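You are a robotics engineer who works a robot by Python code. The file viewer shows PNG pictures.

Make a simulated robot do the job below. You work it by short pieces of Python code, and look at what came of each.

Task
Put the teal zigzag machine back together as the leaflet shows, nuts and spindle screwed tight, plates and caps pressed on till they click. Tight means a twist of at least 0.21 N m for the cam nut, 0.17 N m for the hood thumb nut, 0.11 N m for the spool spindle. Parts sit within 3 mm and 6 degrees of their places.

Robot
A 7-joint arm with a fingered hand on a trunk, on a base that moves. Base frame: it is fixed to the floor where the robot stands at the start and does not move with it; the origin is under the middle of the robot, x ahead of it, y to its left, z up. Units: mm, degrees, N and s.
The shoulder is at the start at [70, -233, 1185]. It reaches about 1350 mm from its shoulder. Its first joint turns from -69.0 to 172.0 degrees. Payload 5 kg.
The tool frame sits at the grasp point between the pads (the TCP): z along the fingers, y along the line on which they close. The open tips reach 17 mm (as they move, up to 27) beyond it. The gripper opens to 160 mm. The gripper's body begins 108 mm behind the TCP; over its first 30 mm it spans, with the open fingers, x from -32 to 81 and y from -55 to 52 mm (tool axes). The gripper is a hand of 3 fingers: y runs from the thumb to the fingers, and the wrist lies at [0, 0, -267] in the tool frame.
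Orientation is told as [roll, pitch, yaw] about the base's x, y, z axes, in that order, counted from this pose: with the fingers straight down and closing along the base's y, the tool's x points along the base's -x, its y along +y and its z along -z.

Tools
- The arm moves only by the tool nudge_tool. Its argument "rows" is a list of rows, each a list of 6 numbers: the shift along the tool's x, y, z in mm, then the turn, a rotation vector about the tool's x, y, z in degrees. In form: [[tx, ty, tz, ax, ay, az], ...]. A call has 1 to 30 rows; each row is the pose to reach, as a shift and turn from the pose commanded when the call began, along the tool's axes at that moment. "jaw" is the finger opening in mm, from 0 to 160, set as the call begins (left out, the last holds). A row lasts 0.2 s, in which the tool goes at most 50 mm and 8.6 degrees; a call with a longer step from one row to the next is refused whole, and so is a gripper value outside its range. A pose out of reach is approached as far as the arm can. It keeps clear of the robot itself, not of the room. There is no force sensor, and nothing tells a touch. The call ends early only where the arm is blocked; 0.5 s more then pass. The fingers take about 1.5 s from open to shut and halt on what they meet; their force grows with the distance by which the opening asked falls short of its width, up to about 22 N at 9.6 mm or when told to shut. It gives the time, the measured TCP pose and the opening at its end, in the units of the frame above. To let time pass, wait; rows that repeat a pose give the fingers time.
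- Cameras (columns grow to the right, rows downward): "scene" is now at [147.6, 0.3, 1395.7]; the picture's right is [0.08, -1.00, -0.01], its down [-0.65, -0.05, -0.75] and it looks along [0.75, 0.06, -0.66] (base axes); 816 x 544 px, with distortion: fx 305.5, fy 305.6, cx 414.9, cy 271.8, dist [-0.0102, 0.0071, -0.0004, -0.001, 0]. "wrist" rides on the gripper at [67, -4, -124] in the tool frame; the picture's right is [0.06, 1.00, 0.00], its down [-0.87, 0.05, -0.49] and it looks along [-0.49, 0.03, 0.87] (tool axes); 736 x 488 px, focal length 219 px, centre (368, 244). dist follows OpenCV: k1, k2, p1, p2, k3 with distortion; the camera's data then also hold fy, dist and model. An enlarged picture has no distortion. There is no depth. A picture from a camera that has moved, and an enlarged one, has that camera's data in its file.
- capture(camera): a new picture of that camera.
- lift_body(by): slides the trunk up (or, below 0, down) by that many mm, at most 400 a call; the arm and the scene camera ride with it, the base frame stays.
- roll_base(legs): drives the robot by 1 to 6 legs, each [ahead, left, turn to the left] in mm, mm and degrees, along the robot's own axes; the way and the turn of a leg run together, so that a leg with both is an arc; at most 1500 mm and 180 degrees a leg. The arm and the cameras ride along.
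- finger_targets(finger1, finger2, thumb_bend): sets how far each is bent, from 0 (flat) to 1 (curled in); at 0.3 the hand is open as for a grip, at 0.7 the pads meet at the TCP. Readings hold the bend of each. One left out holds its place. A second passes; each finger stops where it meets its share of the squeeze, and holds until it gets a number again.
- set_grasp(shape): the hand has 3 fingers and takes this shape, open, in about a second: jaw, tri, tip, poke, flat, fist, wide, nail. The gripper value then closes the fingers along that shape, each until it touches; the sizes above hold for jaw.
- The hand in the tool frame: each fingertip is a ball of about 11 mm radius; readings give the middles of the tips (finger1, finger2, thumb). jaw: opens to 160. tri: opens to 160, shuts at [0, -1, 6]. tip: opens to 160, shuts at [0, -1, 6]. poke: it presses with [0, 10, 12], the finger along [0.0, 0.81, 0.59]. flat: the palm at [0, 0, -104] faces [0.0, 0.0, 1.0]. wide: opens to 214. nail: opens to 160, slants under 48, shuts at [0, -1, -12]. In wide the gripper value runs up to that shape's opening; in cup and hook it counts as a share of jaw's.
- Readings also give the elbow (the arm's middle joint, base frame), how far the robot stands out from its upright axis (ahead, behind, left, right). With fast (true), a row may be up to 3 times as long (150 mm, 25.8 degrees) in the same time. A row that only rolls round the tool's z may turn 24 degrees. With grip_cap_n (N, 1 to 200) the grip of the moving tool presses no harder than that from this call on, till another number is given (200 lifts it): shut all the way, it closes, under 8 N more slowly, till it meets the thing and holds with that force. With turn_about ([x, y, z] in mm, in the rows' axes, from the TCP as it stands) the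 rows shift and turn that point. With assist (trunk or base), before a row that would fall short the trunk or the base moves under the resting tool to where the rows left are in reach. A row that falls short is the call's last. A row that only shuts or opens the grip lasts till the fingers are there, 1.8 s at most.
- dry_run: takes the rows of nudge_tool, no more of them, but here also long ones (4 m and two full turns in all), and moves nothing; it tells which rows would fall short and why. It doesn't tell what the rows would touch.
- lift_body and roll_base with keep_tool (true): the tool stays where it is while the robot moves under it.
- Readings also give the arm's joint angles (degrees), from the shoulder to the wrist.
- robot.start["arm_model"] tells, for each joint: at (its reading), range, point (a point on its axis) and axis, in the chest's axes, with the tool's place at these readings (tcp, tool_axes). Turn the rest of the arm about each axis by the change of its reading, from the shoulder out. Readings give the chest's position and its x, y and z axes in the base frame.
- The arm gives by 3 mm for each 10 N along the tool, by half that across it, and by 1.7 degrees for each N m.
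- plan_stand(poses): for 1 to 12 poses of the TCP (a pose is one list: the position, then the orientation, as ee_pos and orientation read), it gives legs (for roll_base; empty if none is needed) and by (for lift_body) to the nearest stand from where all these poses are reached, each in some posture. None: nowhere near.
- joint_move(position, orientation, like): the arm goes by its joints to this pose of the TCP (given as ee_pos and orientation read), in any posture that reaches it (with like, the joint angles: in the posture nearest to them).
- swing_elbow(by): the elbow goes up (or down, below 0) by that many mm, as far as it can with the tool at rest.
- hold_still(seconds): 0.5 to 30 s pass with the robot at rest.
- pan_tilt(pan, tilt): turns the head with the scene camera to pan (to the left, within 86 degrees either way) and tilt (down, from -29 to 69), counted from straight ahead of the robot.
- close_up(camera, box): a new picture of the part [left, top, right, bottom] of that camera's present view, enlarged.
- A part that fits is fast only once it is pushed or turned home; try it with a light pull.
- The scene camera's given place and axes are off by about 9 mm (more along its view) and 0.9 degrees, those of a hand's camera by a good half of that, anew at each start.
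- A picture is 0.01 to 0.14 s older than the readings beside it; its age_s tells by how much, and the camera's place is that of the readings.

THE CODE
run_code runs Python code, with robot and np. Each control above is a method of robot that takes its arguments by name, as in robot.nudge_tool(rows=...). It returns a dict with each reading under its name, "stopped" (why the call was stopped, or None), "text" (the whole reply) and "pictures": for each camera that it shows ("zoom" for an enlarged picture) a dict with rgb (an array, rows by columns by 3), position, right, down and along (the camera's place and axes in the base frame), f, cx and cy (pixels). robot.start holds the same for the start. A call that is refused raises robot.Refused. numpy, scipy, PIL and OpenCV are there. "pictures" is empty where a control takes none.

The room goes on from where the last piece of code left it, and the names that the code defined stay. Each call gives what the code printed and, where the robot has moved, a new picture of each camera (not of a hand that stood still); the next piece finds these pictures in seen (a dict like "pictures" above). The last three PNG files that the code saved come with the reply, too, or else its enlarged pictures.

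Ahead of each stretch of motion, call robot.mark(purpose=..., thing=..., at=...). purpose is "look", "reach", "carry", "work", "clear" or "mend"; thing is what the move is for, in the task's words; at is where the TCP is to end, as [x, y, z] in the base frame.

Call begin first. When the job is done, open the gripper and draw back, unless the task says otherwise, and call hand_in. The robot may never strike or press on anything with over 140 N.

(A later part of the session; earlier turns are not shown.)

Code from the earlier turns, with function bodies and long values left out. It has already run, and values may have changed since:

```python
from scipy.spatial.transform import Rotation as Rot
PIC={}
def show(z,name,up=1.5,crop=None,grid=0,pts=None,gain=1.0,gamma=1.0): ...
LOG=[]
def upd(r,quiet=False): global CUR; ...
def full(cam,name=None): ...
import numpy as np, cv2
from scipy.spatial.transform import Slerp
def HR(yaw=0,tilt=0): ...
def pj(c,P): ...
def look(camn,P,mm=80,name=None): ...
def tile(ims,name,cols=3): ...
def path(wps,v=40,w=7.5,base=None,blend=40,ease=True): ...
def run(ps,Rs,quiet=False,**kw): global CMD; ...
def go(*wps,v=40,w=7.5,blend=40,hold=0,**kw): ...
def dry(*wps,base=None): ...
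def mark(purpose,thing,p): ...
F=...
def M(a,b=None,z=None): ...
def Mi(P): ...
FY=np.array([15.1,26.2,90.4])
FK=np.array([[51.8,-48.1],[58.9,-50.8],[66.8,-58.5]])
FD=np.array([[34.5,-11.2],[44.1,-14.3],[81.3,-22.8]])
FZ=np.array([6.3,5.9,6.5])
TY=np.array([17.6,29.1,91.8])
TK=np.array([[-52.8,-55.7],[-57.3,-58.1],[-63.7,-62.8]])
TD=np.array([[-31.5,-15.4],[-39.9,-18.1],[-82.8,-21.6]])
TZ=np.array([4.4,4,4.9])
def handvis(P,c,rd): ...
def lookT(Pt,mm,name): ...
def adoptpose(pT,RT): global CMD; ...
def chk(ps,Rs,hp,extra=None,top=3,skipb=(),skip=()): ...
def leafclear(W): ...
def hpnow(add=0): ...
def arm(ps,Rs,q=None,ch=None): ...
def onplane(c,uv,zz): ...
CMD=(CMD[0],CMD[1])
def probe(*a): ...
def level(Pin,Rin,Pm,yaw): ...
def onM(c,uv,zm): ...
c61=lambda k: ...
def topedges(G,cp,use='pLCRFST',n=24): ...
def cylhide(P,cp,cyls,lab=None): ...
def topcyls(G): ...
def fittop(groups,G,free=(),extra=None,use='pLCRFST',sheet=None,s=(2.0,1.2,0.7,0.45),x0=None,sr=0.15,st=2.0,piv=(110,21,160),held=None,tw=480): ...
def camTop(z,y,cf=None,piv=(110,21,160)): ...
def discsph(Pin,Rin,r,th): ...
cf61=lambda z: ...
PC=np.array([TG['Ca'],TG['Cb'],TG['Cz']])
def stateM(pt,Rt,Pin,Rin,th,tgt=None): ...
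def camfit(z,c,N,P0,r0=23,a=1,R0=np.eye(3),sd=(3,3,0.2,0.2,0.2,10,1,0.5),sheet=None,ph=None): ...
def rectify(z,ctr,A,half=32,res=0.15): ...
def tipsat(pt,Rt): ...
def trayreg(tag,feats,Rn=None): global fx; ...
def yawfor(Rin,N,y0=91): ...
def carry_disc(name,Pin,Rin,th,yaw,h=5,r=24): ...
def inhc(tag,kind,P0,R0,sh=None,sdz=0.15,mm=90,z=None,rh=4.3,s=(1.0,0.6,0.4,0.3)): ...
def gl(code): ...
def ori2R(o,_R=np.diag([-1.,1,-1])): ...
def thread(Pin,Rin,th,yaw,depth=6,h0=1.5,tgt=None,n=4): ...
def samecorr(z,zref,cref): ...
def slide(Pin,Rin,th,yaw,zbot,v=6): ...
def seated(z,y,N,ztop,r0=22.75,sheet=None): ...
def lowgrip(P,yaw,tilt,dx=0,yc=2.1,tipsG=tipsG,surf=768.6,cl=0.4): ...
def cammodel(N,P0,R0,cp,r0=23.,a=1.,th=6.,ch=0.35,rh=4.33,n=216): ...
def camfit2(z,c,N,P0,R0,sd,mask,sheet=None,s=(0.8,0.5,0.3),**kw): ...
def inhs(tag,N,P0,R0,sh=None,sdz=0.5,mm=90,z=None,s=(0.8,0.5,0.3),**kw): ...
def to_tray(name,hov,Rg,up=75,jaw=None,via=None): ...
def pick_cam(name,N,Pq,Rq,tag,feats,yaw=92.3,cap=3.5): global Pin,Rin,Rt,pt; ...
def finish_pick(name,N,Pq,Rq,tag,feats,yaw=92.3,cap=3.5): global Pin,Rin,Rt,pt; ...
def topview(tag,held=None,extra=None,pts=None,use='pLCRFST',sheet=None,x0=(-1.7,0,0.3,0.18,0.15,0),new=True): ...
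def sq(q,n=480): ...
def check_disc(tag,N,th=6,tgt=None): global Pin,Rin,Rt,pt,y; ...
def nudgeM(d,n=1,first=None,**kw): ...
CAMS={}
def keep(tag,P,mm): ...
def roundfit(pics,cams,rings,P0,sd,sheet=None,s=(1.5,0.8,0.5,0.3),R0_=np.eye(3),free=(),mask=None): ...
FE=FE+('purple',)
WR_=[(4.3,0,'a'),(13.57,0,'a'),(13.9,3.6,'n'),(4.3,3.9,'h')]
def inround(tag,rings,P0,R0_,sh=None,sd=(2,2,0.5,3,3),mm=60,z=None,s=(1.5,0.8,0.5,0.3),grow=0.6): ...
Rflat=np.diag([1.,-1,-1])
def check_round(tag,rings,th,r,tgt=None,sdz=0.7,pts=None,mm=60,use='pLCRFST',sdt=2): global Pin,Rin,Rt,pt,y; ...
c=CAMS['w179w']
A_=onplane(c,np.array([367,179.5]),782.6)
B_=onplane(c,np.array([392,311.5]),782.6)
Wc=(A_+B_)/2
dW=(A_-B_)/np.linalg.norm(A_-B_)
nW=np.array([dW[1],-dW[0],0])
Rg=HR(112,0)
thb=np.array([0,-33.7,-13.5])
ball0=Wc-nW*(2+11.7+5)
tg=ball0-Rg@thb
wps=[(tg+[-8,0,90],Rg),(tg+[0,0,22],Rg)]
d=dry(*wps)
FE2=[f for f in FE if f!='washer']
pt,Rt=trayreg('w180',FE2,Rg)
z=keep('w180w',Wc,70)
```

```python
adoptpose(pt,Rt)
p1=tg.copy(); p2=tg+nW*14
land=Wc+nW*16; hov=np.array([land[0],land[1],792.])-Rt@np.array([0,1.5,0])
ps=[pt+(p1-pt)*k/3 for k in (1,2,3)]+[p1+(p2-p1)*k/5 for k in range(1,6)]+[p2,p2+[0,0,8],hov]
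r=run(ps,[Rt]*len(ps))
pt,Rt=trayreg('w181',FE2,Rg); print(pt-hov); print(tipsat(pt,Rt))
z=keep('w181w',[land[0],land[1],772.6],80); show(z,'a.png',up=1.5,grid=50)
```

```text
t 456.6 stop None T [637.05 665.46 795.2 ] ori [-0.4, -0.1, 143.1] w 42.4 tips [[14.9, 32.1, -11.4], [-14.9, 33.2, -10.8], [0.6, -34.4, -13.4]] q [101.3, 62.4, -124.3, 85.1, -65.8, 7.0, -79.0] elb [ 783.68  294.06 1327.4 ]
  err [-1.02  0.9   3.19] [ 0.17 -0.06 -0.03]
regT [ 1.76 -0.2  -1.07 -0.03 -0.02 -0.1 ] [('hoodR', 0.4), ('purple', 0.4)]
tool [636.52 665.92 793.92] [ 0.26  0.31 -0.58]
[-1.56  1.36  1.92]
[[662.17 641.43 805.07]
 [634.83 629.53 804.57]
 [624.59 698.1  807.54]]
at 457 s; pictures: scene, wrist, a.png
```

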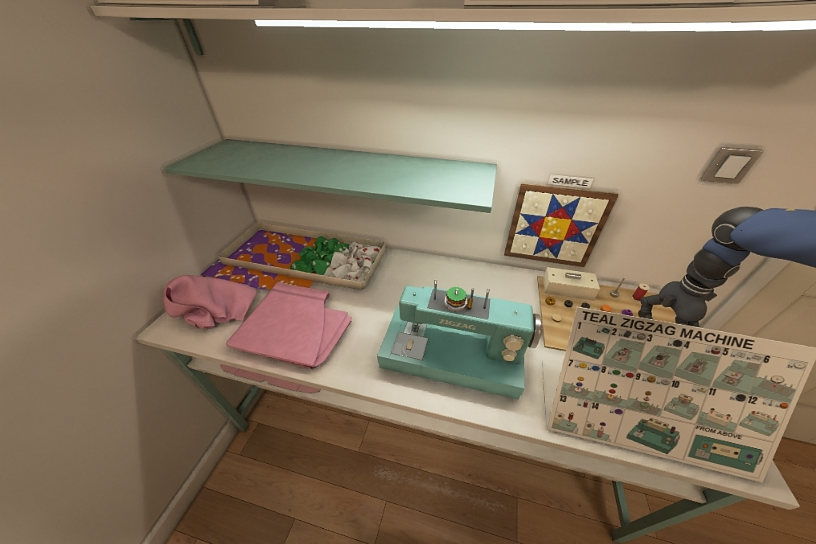

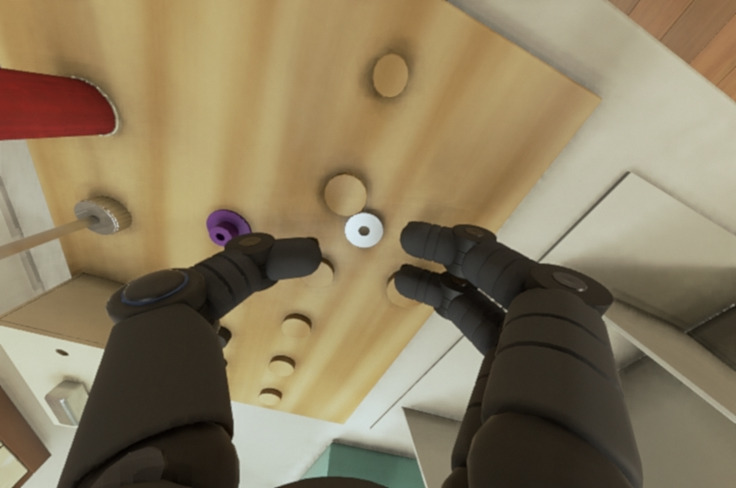

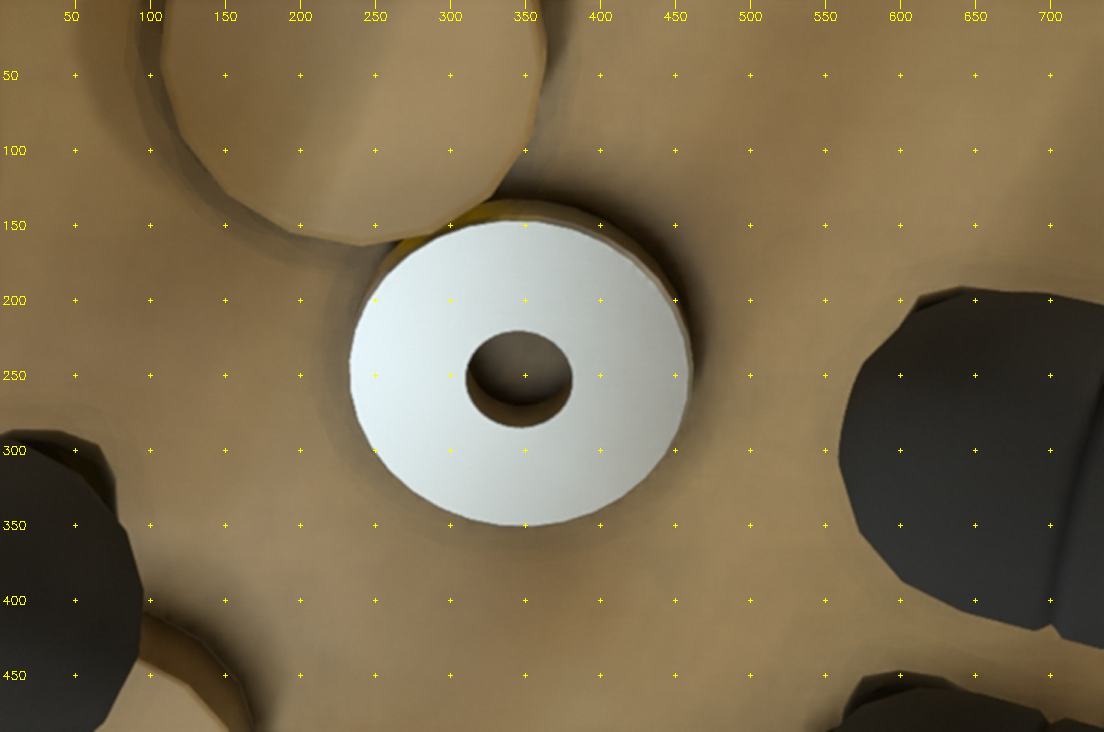

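```python
c=CAMS['w181w']; P0_=onplane(c,np.array([346,252.5]),772.6); sh=[]
Pw,Rw,_=roundfit([z],[c],WR_,P0_,(2,2,3,0.1,0.1),sh,s=(1,0.6,0.3)); print(P0_,Pw)
adoptpose(pt,Rt)
tg=Pw-Rt@np.array([0,2.2,0]); tg[2]=Pw[2]-4-1.3; print(tg)
r=go((tg+[0,0,3],Rt),(tg,Rt),v=8,blend=2,jaw=38)
Pin,Rin=Rt.T@(Pw-tg),Rt.T@Rw; print(Pin)
Pin,Rin=inround('w182g',WR_,Pin,Rin,sh,sd=(2,2,2,0.3,0.3),s=(2.5,1.5,0.8,0.4))
z=lookT([0,0,-5],80,'w182h'); tile([sq(sh[-1],488),z['rgb'][:,124:612]],'a.png',cols=2)
```

```text
[638.71 665.11 772.6 ] [638.15 664.97 771.56]
[637.35 667.01 766.26]
t 457.8 stop None T [637.48 665.2  767.7 ] ori [-0.4, -0.2, 143.1] w 37.5 tips [[14.4, 29.8, -11.5], [-15.5, 30.4, -10.7], [0.7, -30.8, -13.0]] q [98.7, 61.7, -124.2, 83.9, -63.6, 6.6, -79.2] elb [ 778.68  299.49 1313.7 ]
  err [ 0.13 -1.81  1.44] [0.04 0.02 0.08]
[-0.02  2.17 -5.31]
in hand [ 0.34  1.48 -4.89] tilt [-0.11 -0.22]
at 458 s; pictures: scene, wrist, a.png
```

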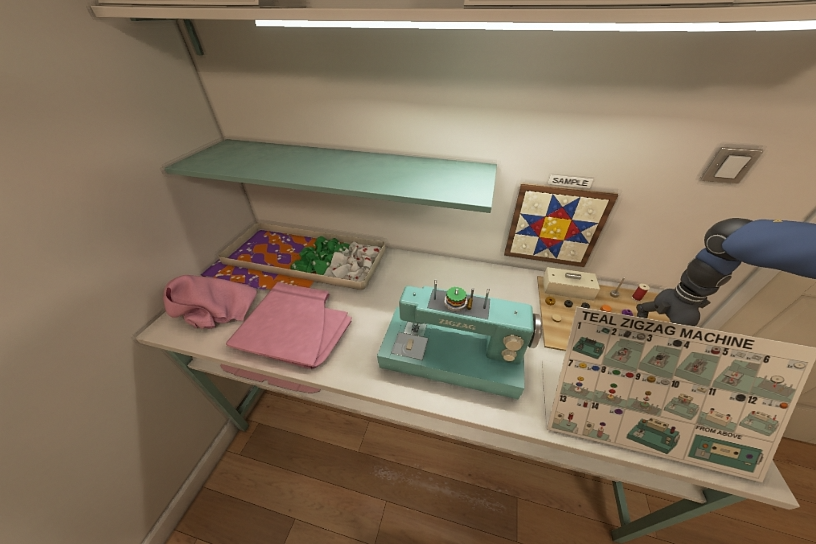

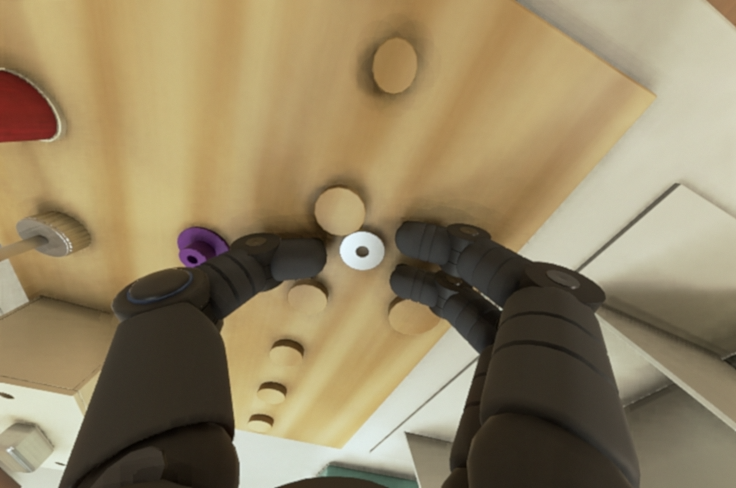

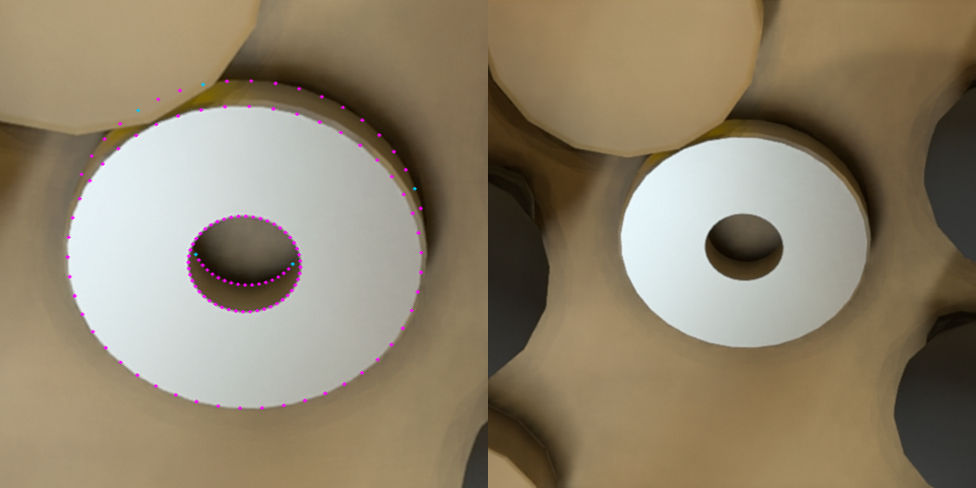

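```python
p1=CMD[0]+[0,0,-0.9]; R=CMD[1]
r=run([p1],[R])
r=run([p1],[R],jaw=0,grip_cap_n=5)
sh=[]; Pin,Rin=inround('w183g',WR_,Pin,Rin,sh,sd=(2,2,1.5,4,4),s=(2.5,1.5,0.8,0.4))
z=lookT([0,0,-5],70,'w183h'); tile([sq(sh[-1],488),z['rgb'][:,124:612]],'a.png',cols=2)
```

```text
t 458.5 stop None T [637.44 664.76 767.2 ] ori [-0.3, -0.1, 143.1] w 37.5 tips [[14.4, 29.8, -11.5], [-14.1, 29.0, -12.1], [0.7, -30.8, -13.0]] q [100.7, 61.2, -127.0, 84.2, -62.6, 7.6, -78.5] elb [ 772.32  299.64 1320.  ]
  err [ 0.09 -2.26  1.84] [-0.02 -0.11  0.08]
t 459.4 stop None T [636.29 665.94 766.  ] ori [-0.4, -0.1, 143.2] w 21.3 tips [[15.2, 19.7, -11.7], [-15.1, 20.0, -11.9], [-0.2, -23.1, -13.0]] q [100.7, 61.3, -127.0, 84.3, -62.4, 7.5, -78.5] elb [ 774.99  301.88 1322.4 ]
  err [-1.06 -1.08  0.64] [ 0.07 -0.07  0.18]
in hand [ 0.79  1.89 -6.13] tilt [-0.21 -0.36]
at 459 s; pictures: scene, wrist, a.png
```

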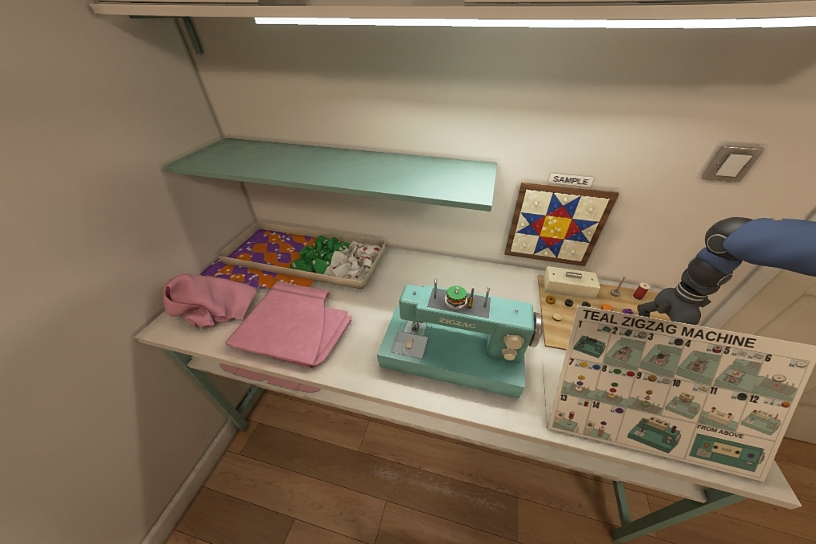

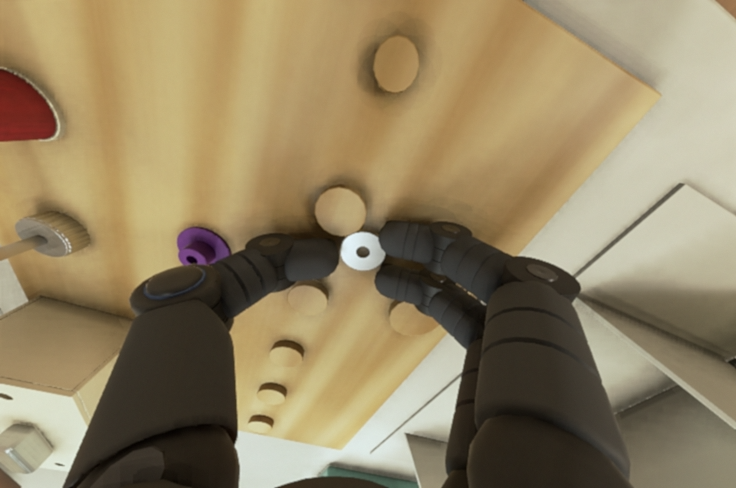

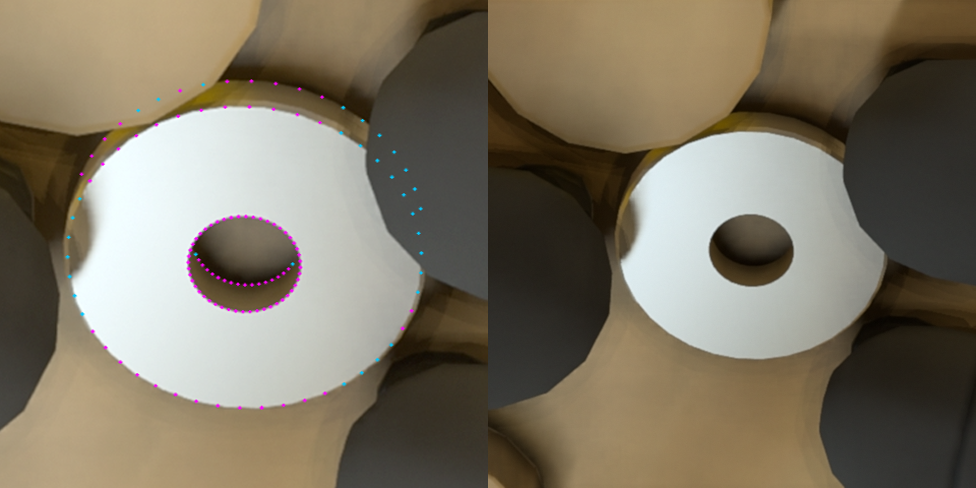

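```python
p1=CMD[0]+[0,0,1.1]; R=CMD[1]
r=run([p1,p1],[R,R])
sh=[]; Pin,Rin=inround('w184g',WR_,Pin,Rin,sh,sd=(2,2,1.5,4,4),s=(2.5,1.5,0.8,0.4))
z=lookT([0,0,-5],70,'w184h'); tile([sq(sh[-1],488),z['rgb'][:,124:612]],'a.png',cols=2)
```

```text
t 460.2 stop None T [636.55 665.42 766.4 ] ori [-0.4, -0.1, 143.2] w 15.2 tips [[13.9, 16.6, -12.2], [-14.3, 17.4, -12.7], [0.8, -20.6, -13.0]] q [99.6, 61.7, -125.1, 84.2, -63.4, 6.8, -78.9] elb [ 777.66  296.48 1312.2 ]
  err [-0.8  -1.6  -0.06] [ 0.07 -0.07  0.18]
in hand [ 0.55  0.66 -5.64] tilt [-0.22 -0.6 ]
at 460 s; pictures: scene, wrist, a.png
```

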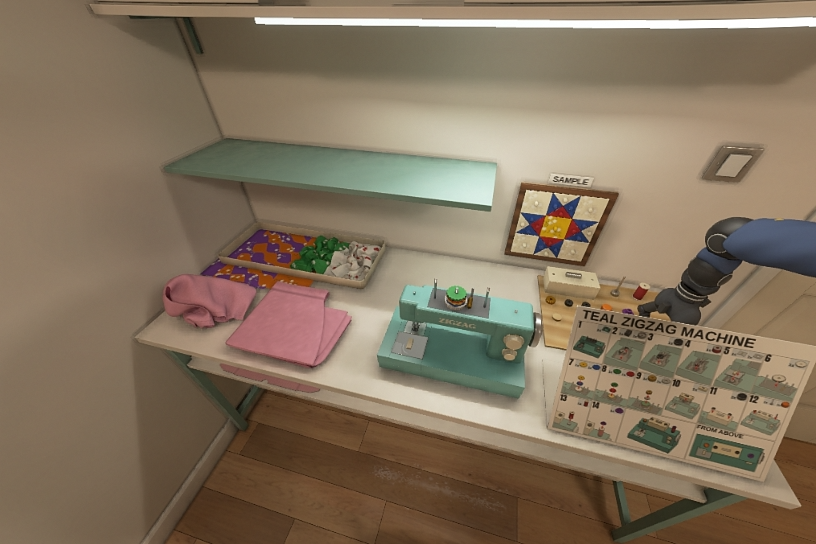

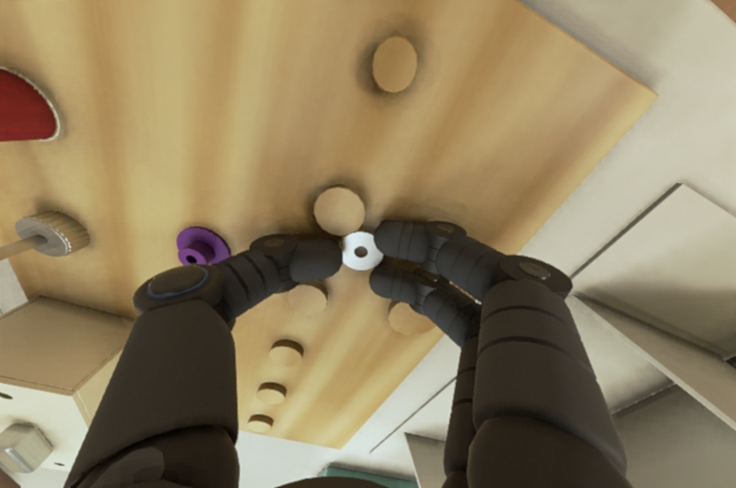

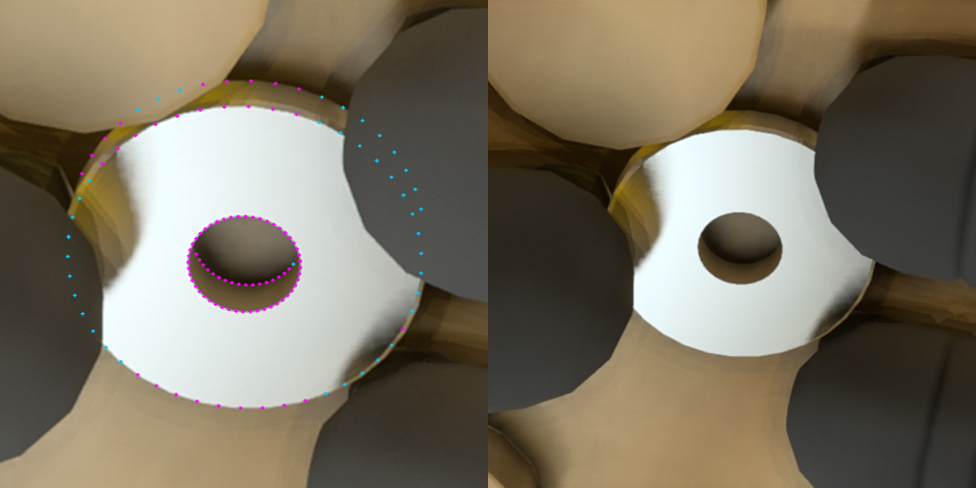

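```python
p0,R=CMD
ps=[p0+[0,0,h] for h in (3,8,14,20)]
r=run(ps,[R]*4)
sh=[]; Pin,Rin=inround('w185g',WR_,Pin,Rin,sh,sd=(2,2,1.5,4,4),s=(2.5,1.5,0.8,0.4))
z=lookT([0,0,-5],70,'w185h'); tile([sq(sh[-1],488),z['rgb'][:,124:612]],'a.png',cols=2)
```

```text
t 461.4 stop None T [638.16 664.78 787.6 ] ori [-0.4, -0.1, 143.2] w 15.2 tips [[13.9, 16.6, -12.2], [-14.3, 17.4, -12.7], [0.8, -20.6, -13.0]] q [101.1, 62.3, -124.6, 84.9, -65.2, 7.0, -79.1] elb [ 782.49  293.27 1322.3 ]
  err [ 0.81 -2.23  1.14] [ 0.07 -0.07  0.18]
in hand [ 0.5  0.6 -5.5] tilt [-0.02 -0.87]
at 461 s; pictures: scene, wrist, a.png
```

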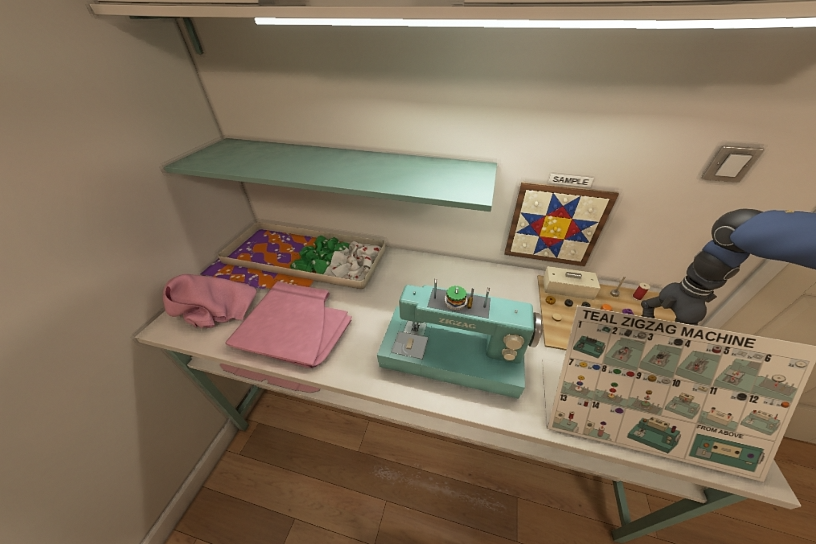

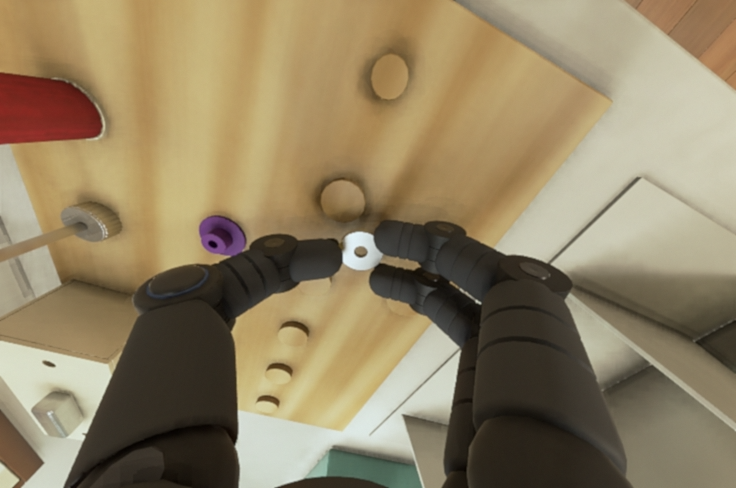

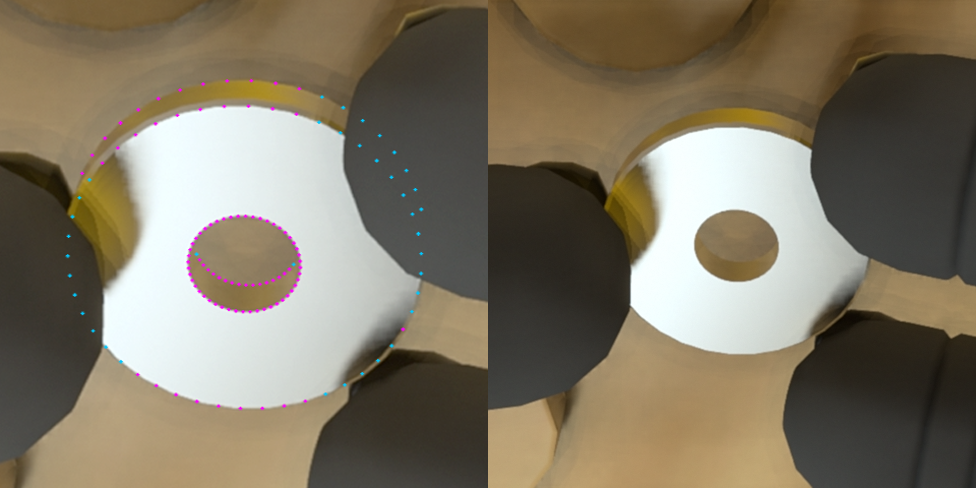

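```python
def carry_to(name,p,R,v=32,over=None):
    p0,R0_=CMD; Rm=Slerp([0,1],Rot.from_matrix([R0_,R]))(0.6).as_matrix()
    zt=max(p[2]+45,1062) if over is None else over
    wps=[(p0+[0,0,40],R0_),(np.array([0.45*p0[0]+180,0.5*p0[1]+305,1000]),Rm),(np.array([p[0]+130 if p[0]<150 else p[0]+70,p[1]+55,zt+12]),R),(np.array([p[0],p[1],zt]),R),(p,R)]
    d=dry(*wps); ps,Rs=path(wps,v=v,blend=30); print(chk(ps[2:-2],Rs[2:-2],hpnow(),top=3)); A=arm(ps,Rs); print(min(leafclear(a[3]) for a in A), np.round(A[-1][0]),len(ps))
    assert 'every row is in reach' in d['text']
    mark('carry',name,p)
    return go(*wps,v=v,blend=30)
p,R=level(Pin,Rflat,M(PC+[0,0,4+4.5]),91)
r=carry_to('washer',p,R)
check_round('w186',WR_,4,14)
```

```text
every row is in reach
fingertips at the last pose, as now bent (base frame): [[440.0, 165.0, 1015.0], [424.0, 190.0, 1015.0], [464.0, 198.0, 1016.0]]
[(36.3, 'f2tip', 'postL', 22), (39.9, 'f1tip', 'postC', 22), (47.4, 'f1tip', 'postR', 20)]
143.1358138581789 [ 109.   27. -105.  114.  -78.   13.    5.] 26
t 467.0 stop None T [  74.75  479.53 1002.3 ] ori [0.0, 0.2, 123.0] w 14.8 tips [[13.9, 16.6, -12.2], [-15.2, 15.6, -12.0], [0.8, -20.6, -13.0]] q [116.9, 24.6, -115.2, 116.4, -67.8, 15.8, 8.1] elb [ 474.69  431.32 1509.9 ]
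  err [ 1.13 -4.68 -2.16] [ 0.  -0.2  0.4]
in hand [ 0.61  0.39 -5.61] tilt [ 0.22 -1.65]
reg [-1.22 -0.99  0.37  0.22  0.27 -0.01] tool [102.34  16.86 180.77]
part bottom - target [ 1.23 -4.72  2.27]  top-target [ 1.22 -4.59  6.27] tilt(a,b) [-0.21  1.81]
at 467 s; pictures: scene, wrist, a.png
```

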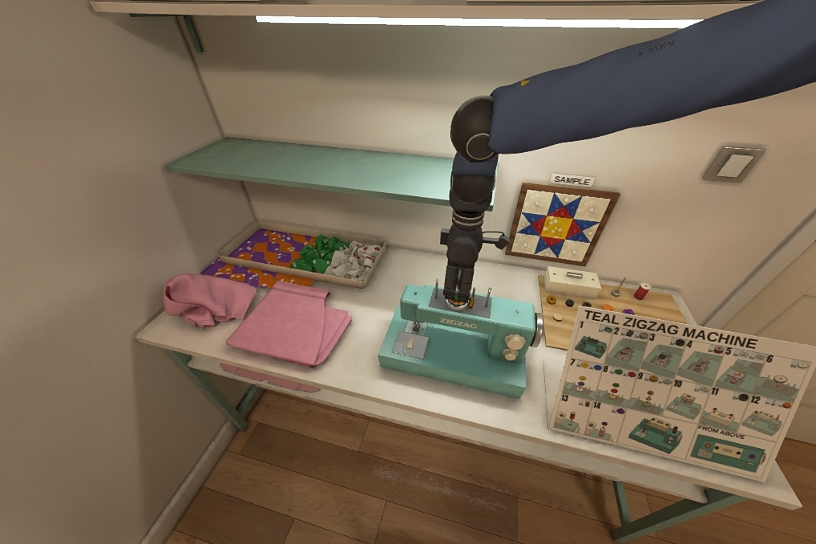

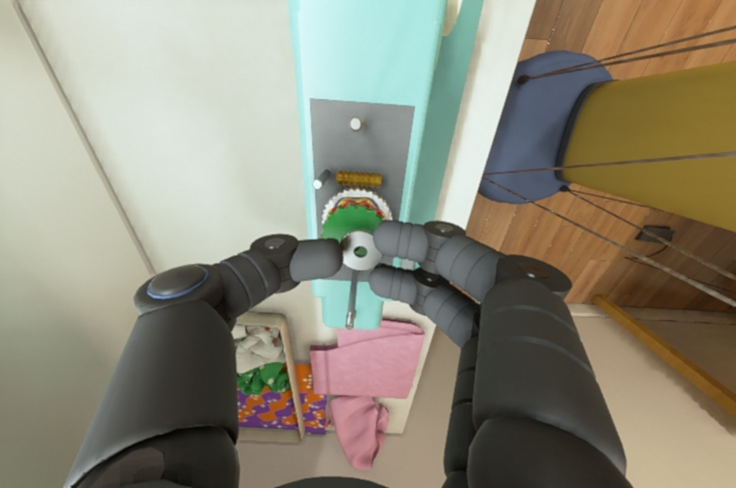

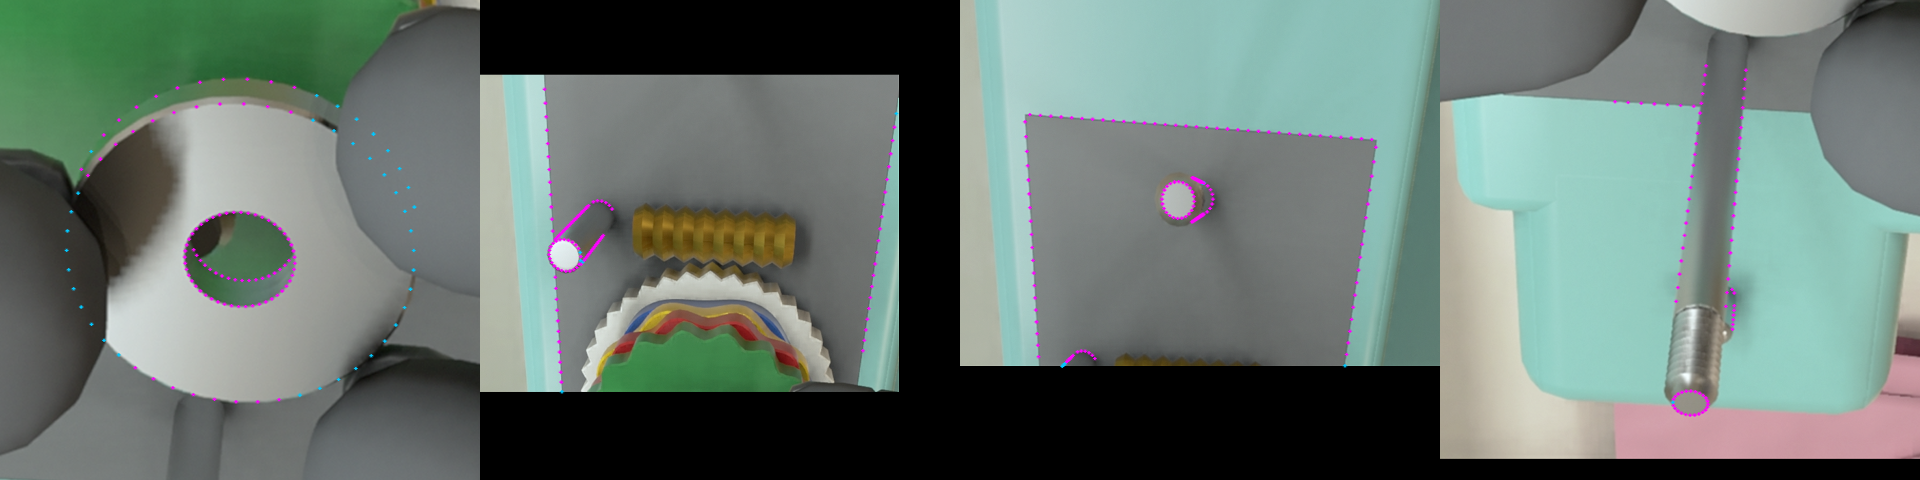

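```python
adoptpose(pt,Rt)
r=nudgeM([-1.2,4.7,-0.4],2)
top,bot,n=check_round('w187',WR_,4,14); e=bot-PC
if np.hypot(e[0],e[1])<1.2:
    adoptpose(pt,Rt)
    r=nudgeM([0,0,-(e[2]+4.0)],3,first=[-0.7*e[0],-0.7*e[1],-0.2])
    check_round('w188',WR_[:3],4,14)
```

```text
t 468.5 stop None T [  74.53  482.61 1002.8 ] ori [-0.1, 0.2, 123.0] w 14.8 tips [[13.9, 16.6, -12.2], [-15.2, 15.6, -12.0], [0.8, -20.6, -13.0]] q [117.3, 24.3, -115.8, 115.8, -67.2, 16.1, 7.8] elb [ 472.62  431.77 1513.5 ]
  err [ 0.95 -1.48  1.08] [0.26 0.23 0.19]
in hand [ 0.59  0.38 -5.57] tilt [ 0.31 -1.62]
reg [-1.44 -0.32 -0.05  0.22  0.18  0.03] tool [101.21  20.74 181.01]
part bottom - target [ 0.09 -0.84  2.48]  top-target [ 0.08 -0.71  6.48] tilt(a,b) [-0.1   1.75]
t 469.7 stop None T [ 74.16 482.95 995.1 ] ori [0.0, 0.2, 123.0] w 14.3 tips [[13.9, 16.6, -12.2], [-15.2, 15.6, -12.0], [0.8, -20.6, -13.0]] q [116.8, 24.3, -116.0, 115.9, -67.0, 15.5, 7.8] elb [ 470.9  432.6 1510.8]
  err [ 0.56 -0.9  -0.59] [0.12 0.2  0.16]
in hand [ 0.44 -0.11 -5.33] tilt [ 0.49 -3.06]
reg [-1.28 -0.28  0.8   0.23  0.14 -0.06] tool [101.58  20.57 174.01]
part bottom - target [ 0.29 -0.62 -4.76]  top-target [ 0.29 -0.39 -0.77] tilt(a,b) [0.07 3.23]
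at 470 s; pictures: scene, wrist, a.png
```

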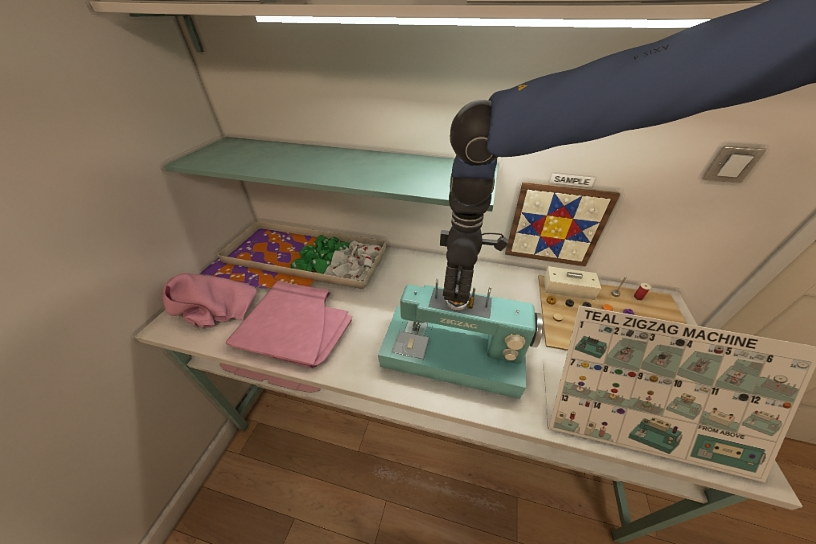

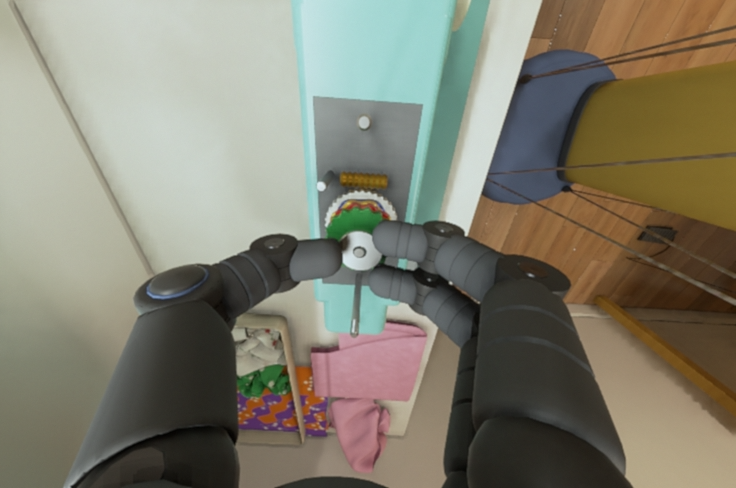

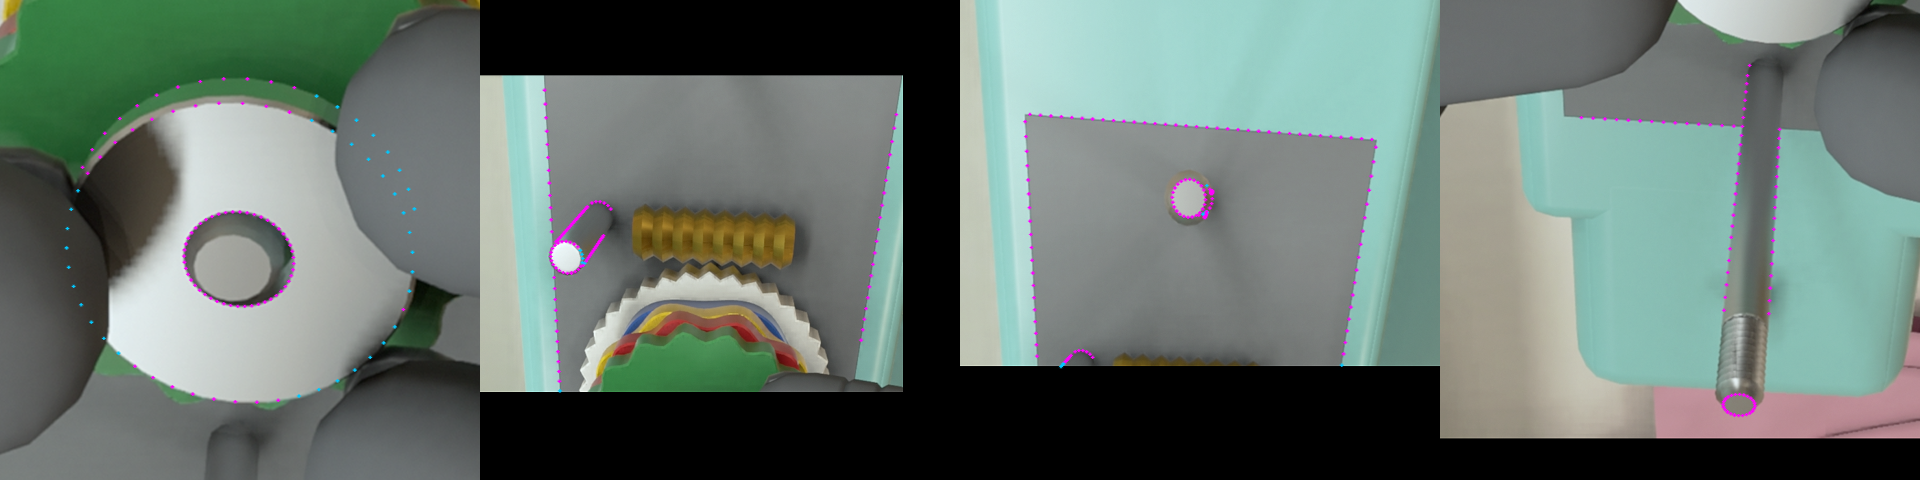

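```python
adoptpose(pt,Rt)
r=nudgeM([0,0,-7.6],3,first=[-0.25,0.85,-0.5])
zq=lookT([0,0,-4],70,'w189g')
mark('clear','washer',CMD[0]+[0,0,70])
r=nudgeM([0,0,0.3],2,jaw=28)
STK=[(PC[0],PC[1],134,143,29,None),(PC[0],PC[1],134,167,25,None),(PC[0],PC[1],134,171,15,None)]
pt,Rt,y=topview('w190',extra=STK)
z=lookT([0,0,-4],70,'w190g'); sh=[]
P_,R_,_=roundfit([z],[camTop(z,y)],WR_[1:3],M([PC[0],PC[1],169.7]),(0.5,0.5,2,2,2),sh,mask=lambda P,c:handvis(P,c,z['rd'])); print(Mi(P_),np.degrees(np.arcsin(R_[:2,2])))
tile([zq['rgb'],z['rgb']],'a.png',cols=2)
from collections import Counter
print(Counter((l.get('shape')) for l in LOG))
print([(l['time_s'],l['gripper_width']) for l in LOG if l.get('shape') in ('jaw','tri')])
print([k for k in PIC if PIC[k].get('rd',{}).get('shape') in ('jaw','tri') and k[0]=='s'])
print(FY,FZ,FK,FD,TY,TZ,TK,TD)
```

```text
t 471.0 stop None T [ 71.82 482.98 987.8 ] ori [-0.1, 0.2, 123.0] w 13.9 tips [[13.9, 16.6, -12.2], [-14.0, 17.3, -10.8], [0.8, -20.6, -13.0]] q [116.0, 24.1, -116.2, 115.7, -66.8, 14.7, 7.7] elb [ 466.65  434.28 1501.5 ]
  err [-1.94 -0.97  0.53] [0.27 0.21 0.18]
t 472.3 stop None T [ 72.05 482.96 987.7 ] ori [0.0, 0.2, 123.0] w 27.0 tips [[14.7, 24.2, -10.5], [-15.8, 25.0, -11.0], [0.1, -27.0, -11.7]] q [116.0, 24.2, -116.2, 115.7, -66.8, 14.7, 7.7] elb [ 470.68  436.25 1502.1 ]
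  err [-1.72 -0.99  0.13] [0.17 0.21 0.18]
reg [-1.79 -0.99  0.78  0.18  0.22 -0.05] tool [101.23  21.68 165.22]
[102.11  21.04 170.38] [1.67 1.38]
Counter({'tip': 116, 'fingers': 64, 'nail': 46, 'jaw': 2})
[(2.0, 160.0), (5.6, 160.0)]
['s1', 's1_bay', 's1_top', 's1_trayL', 's1_trayB', 's1_mL', 's1_mFL', 's1_mR', 's1_mTR', 's1_hood', 's2', 's2_bay', 's2_top', 's2_trayL', 's2_hood', 's2_mL', 's2_mFL', 's2_mR', 's2_mTR']
[15.1 26.2 90.4] [6.3 5.9 6.5] [[ 51.8 -48.1]
 [ 58.9 -50.8]
 [ 66.8 -58.5]] [[ 34.5 -11.2]
 [ 44.1 -14.3]
 [ 81.3 -22.8]] [17.6 29.1 91.8] [4.4 4.  4.9] [[-52.8 -55.7]
 [-57.3 -58.1]
 [-63.7 -62.8]] [[-31.5 -15.4]
 [-39.9 -18.1]
 [-82.8 -21.6]]
at 472 s; pictures: scene, wrist, a.png
```

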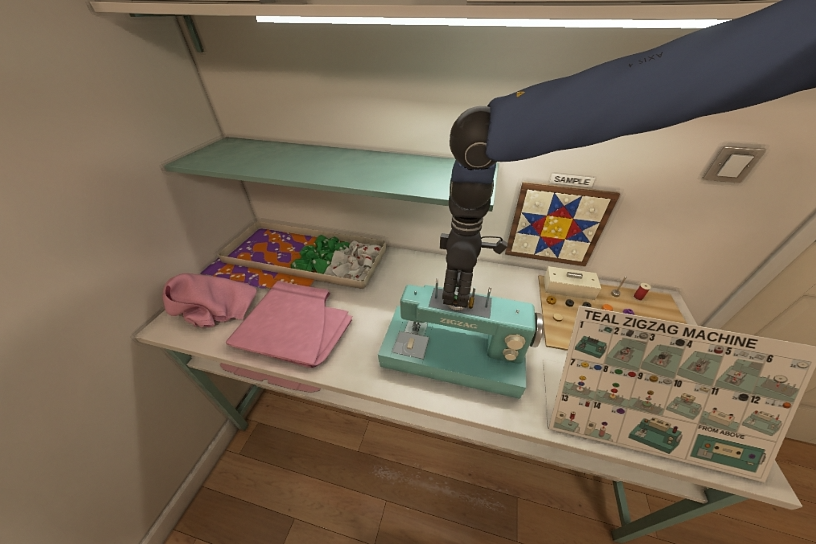

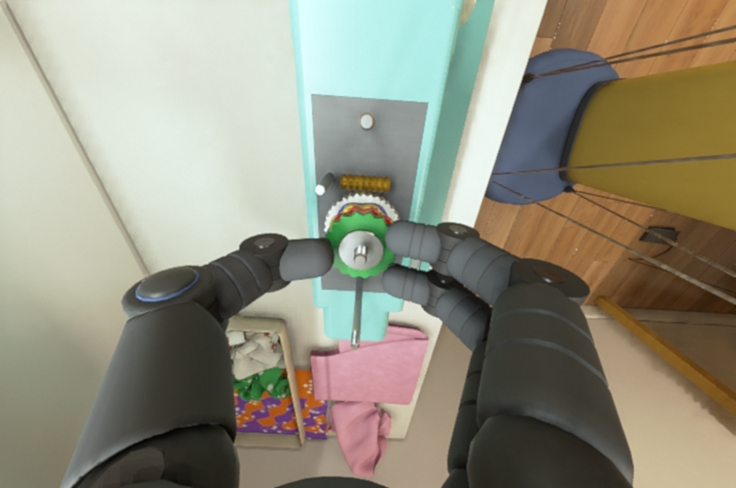

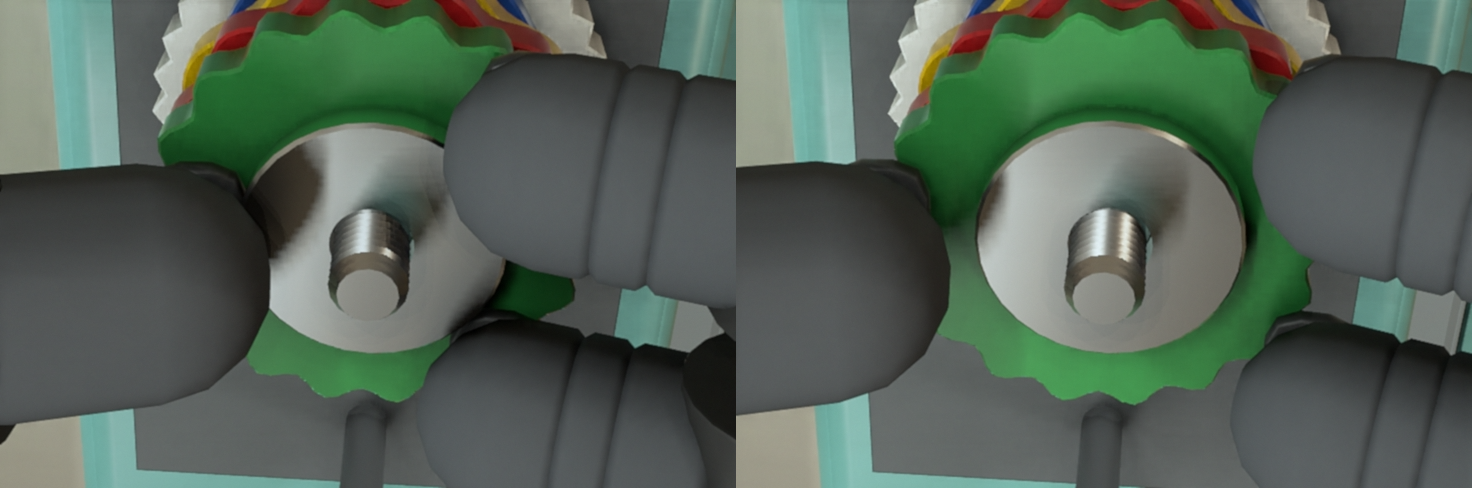

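```python
adoptpose(pt,Rt)
Rg=HR(130,0); NC=F['nutC'][0].copy(); p0=CMD[0]
hi=np.array([NC[0],NC[1]-3,885.]); hov=NC-Rg@np.array([0,2.4,0]); hov[2]=812
wps=[(np.array([p0[0],p0[1],1050]),Rt),(np.array([290,640,1040.]),HR(115,0)),(hi,Rg)]
d=dry(*wps); ps,Rs=path(wps,blend=30); print(chk(ps,Rs,hpnow(),top=3)); A=arm(ps,Rs); print(min(leafclear(a[3]) for a in A), np.round(A[-1][0]))
assert 'every row is in reach' in d['text']
mark('reach','brass cam nut',hov)
r=go(*wps,blend=30)
r=upd(robot.set_grasp(shape='jaw'))
r=go((hov,Rg),v=12,jaw=36,grip_cap_n=8,hold=1)
z=look('scene',hov+[0,0,40],200,'s191'); show(z,'a.png',up=1.6,gamma=0.7)
zw=full('wrist','w191'); show(zw,'b.png',up=2)
```

```text
every row is in reach
fingertips at the last pose, as now bent (base frame): [[828.0, 55.0, 896.0], [799.0, 64.0, 897.0], [829.0, 109.0, 899.0]]
[(13.5, 'thtip', 'postC', 1), (29.8, 'f1tip', 'postR', 4), (47.9, 'thm', 'shelf', 6)]
273.22039526666276 [ 112.   36. -136.   84.  -59.   20.  -74.]
t 475.8 stop None T [358.48 741.86 885.2 ] ori [0.0, -0.2, 161.8] w 27.1 tips [[14.7, 24.2, -10.5], [-15.8, 25.0, -11.0], [0.1, -27.0, -11.7]] q [106.5, 39.5, -124.4, 83.9, -67.5, 14.7, -76.8] elb [ 611.94  416.63 1396.1 ]
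  err [-2.93  0.09  0.2 ] [-0.13  0.15  0.2 ]
t 476.7 stop None T [360.28 741.93 883.6 ] ori [0.1, -0.1, 161.8] w 159.3 tips [[14.6, 90.9, 6.5], [-15.1, 89.9, 7.4], [0.2, -90.1, 6.3]] q [106.5, 39.5, -124.5, 83.9, -67.5, 14.6, -76.7] elb [ 609.46  420.03 1391.7 ]
t 478.9 stop None T [355.9  747.21 810.7 ] ori [0.1, -0.1, 161.8] w 40.4 tips [[14.8, 28.4, 5.8], [-15.1, 27.6, 6.1], [-0.1, -35.2, 5.4]] q [100.8, 38.3, -124.5, 80.8, -63.6, 12.3, -77.4] elb [ 596.16  430.09 1351.4 ]
  err [-3.97  0.6  -1.3 ] [-0.14  0.01  0.2 ]
at 479 s; pictures: scene, wrist, a.png, b.png
```

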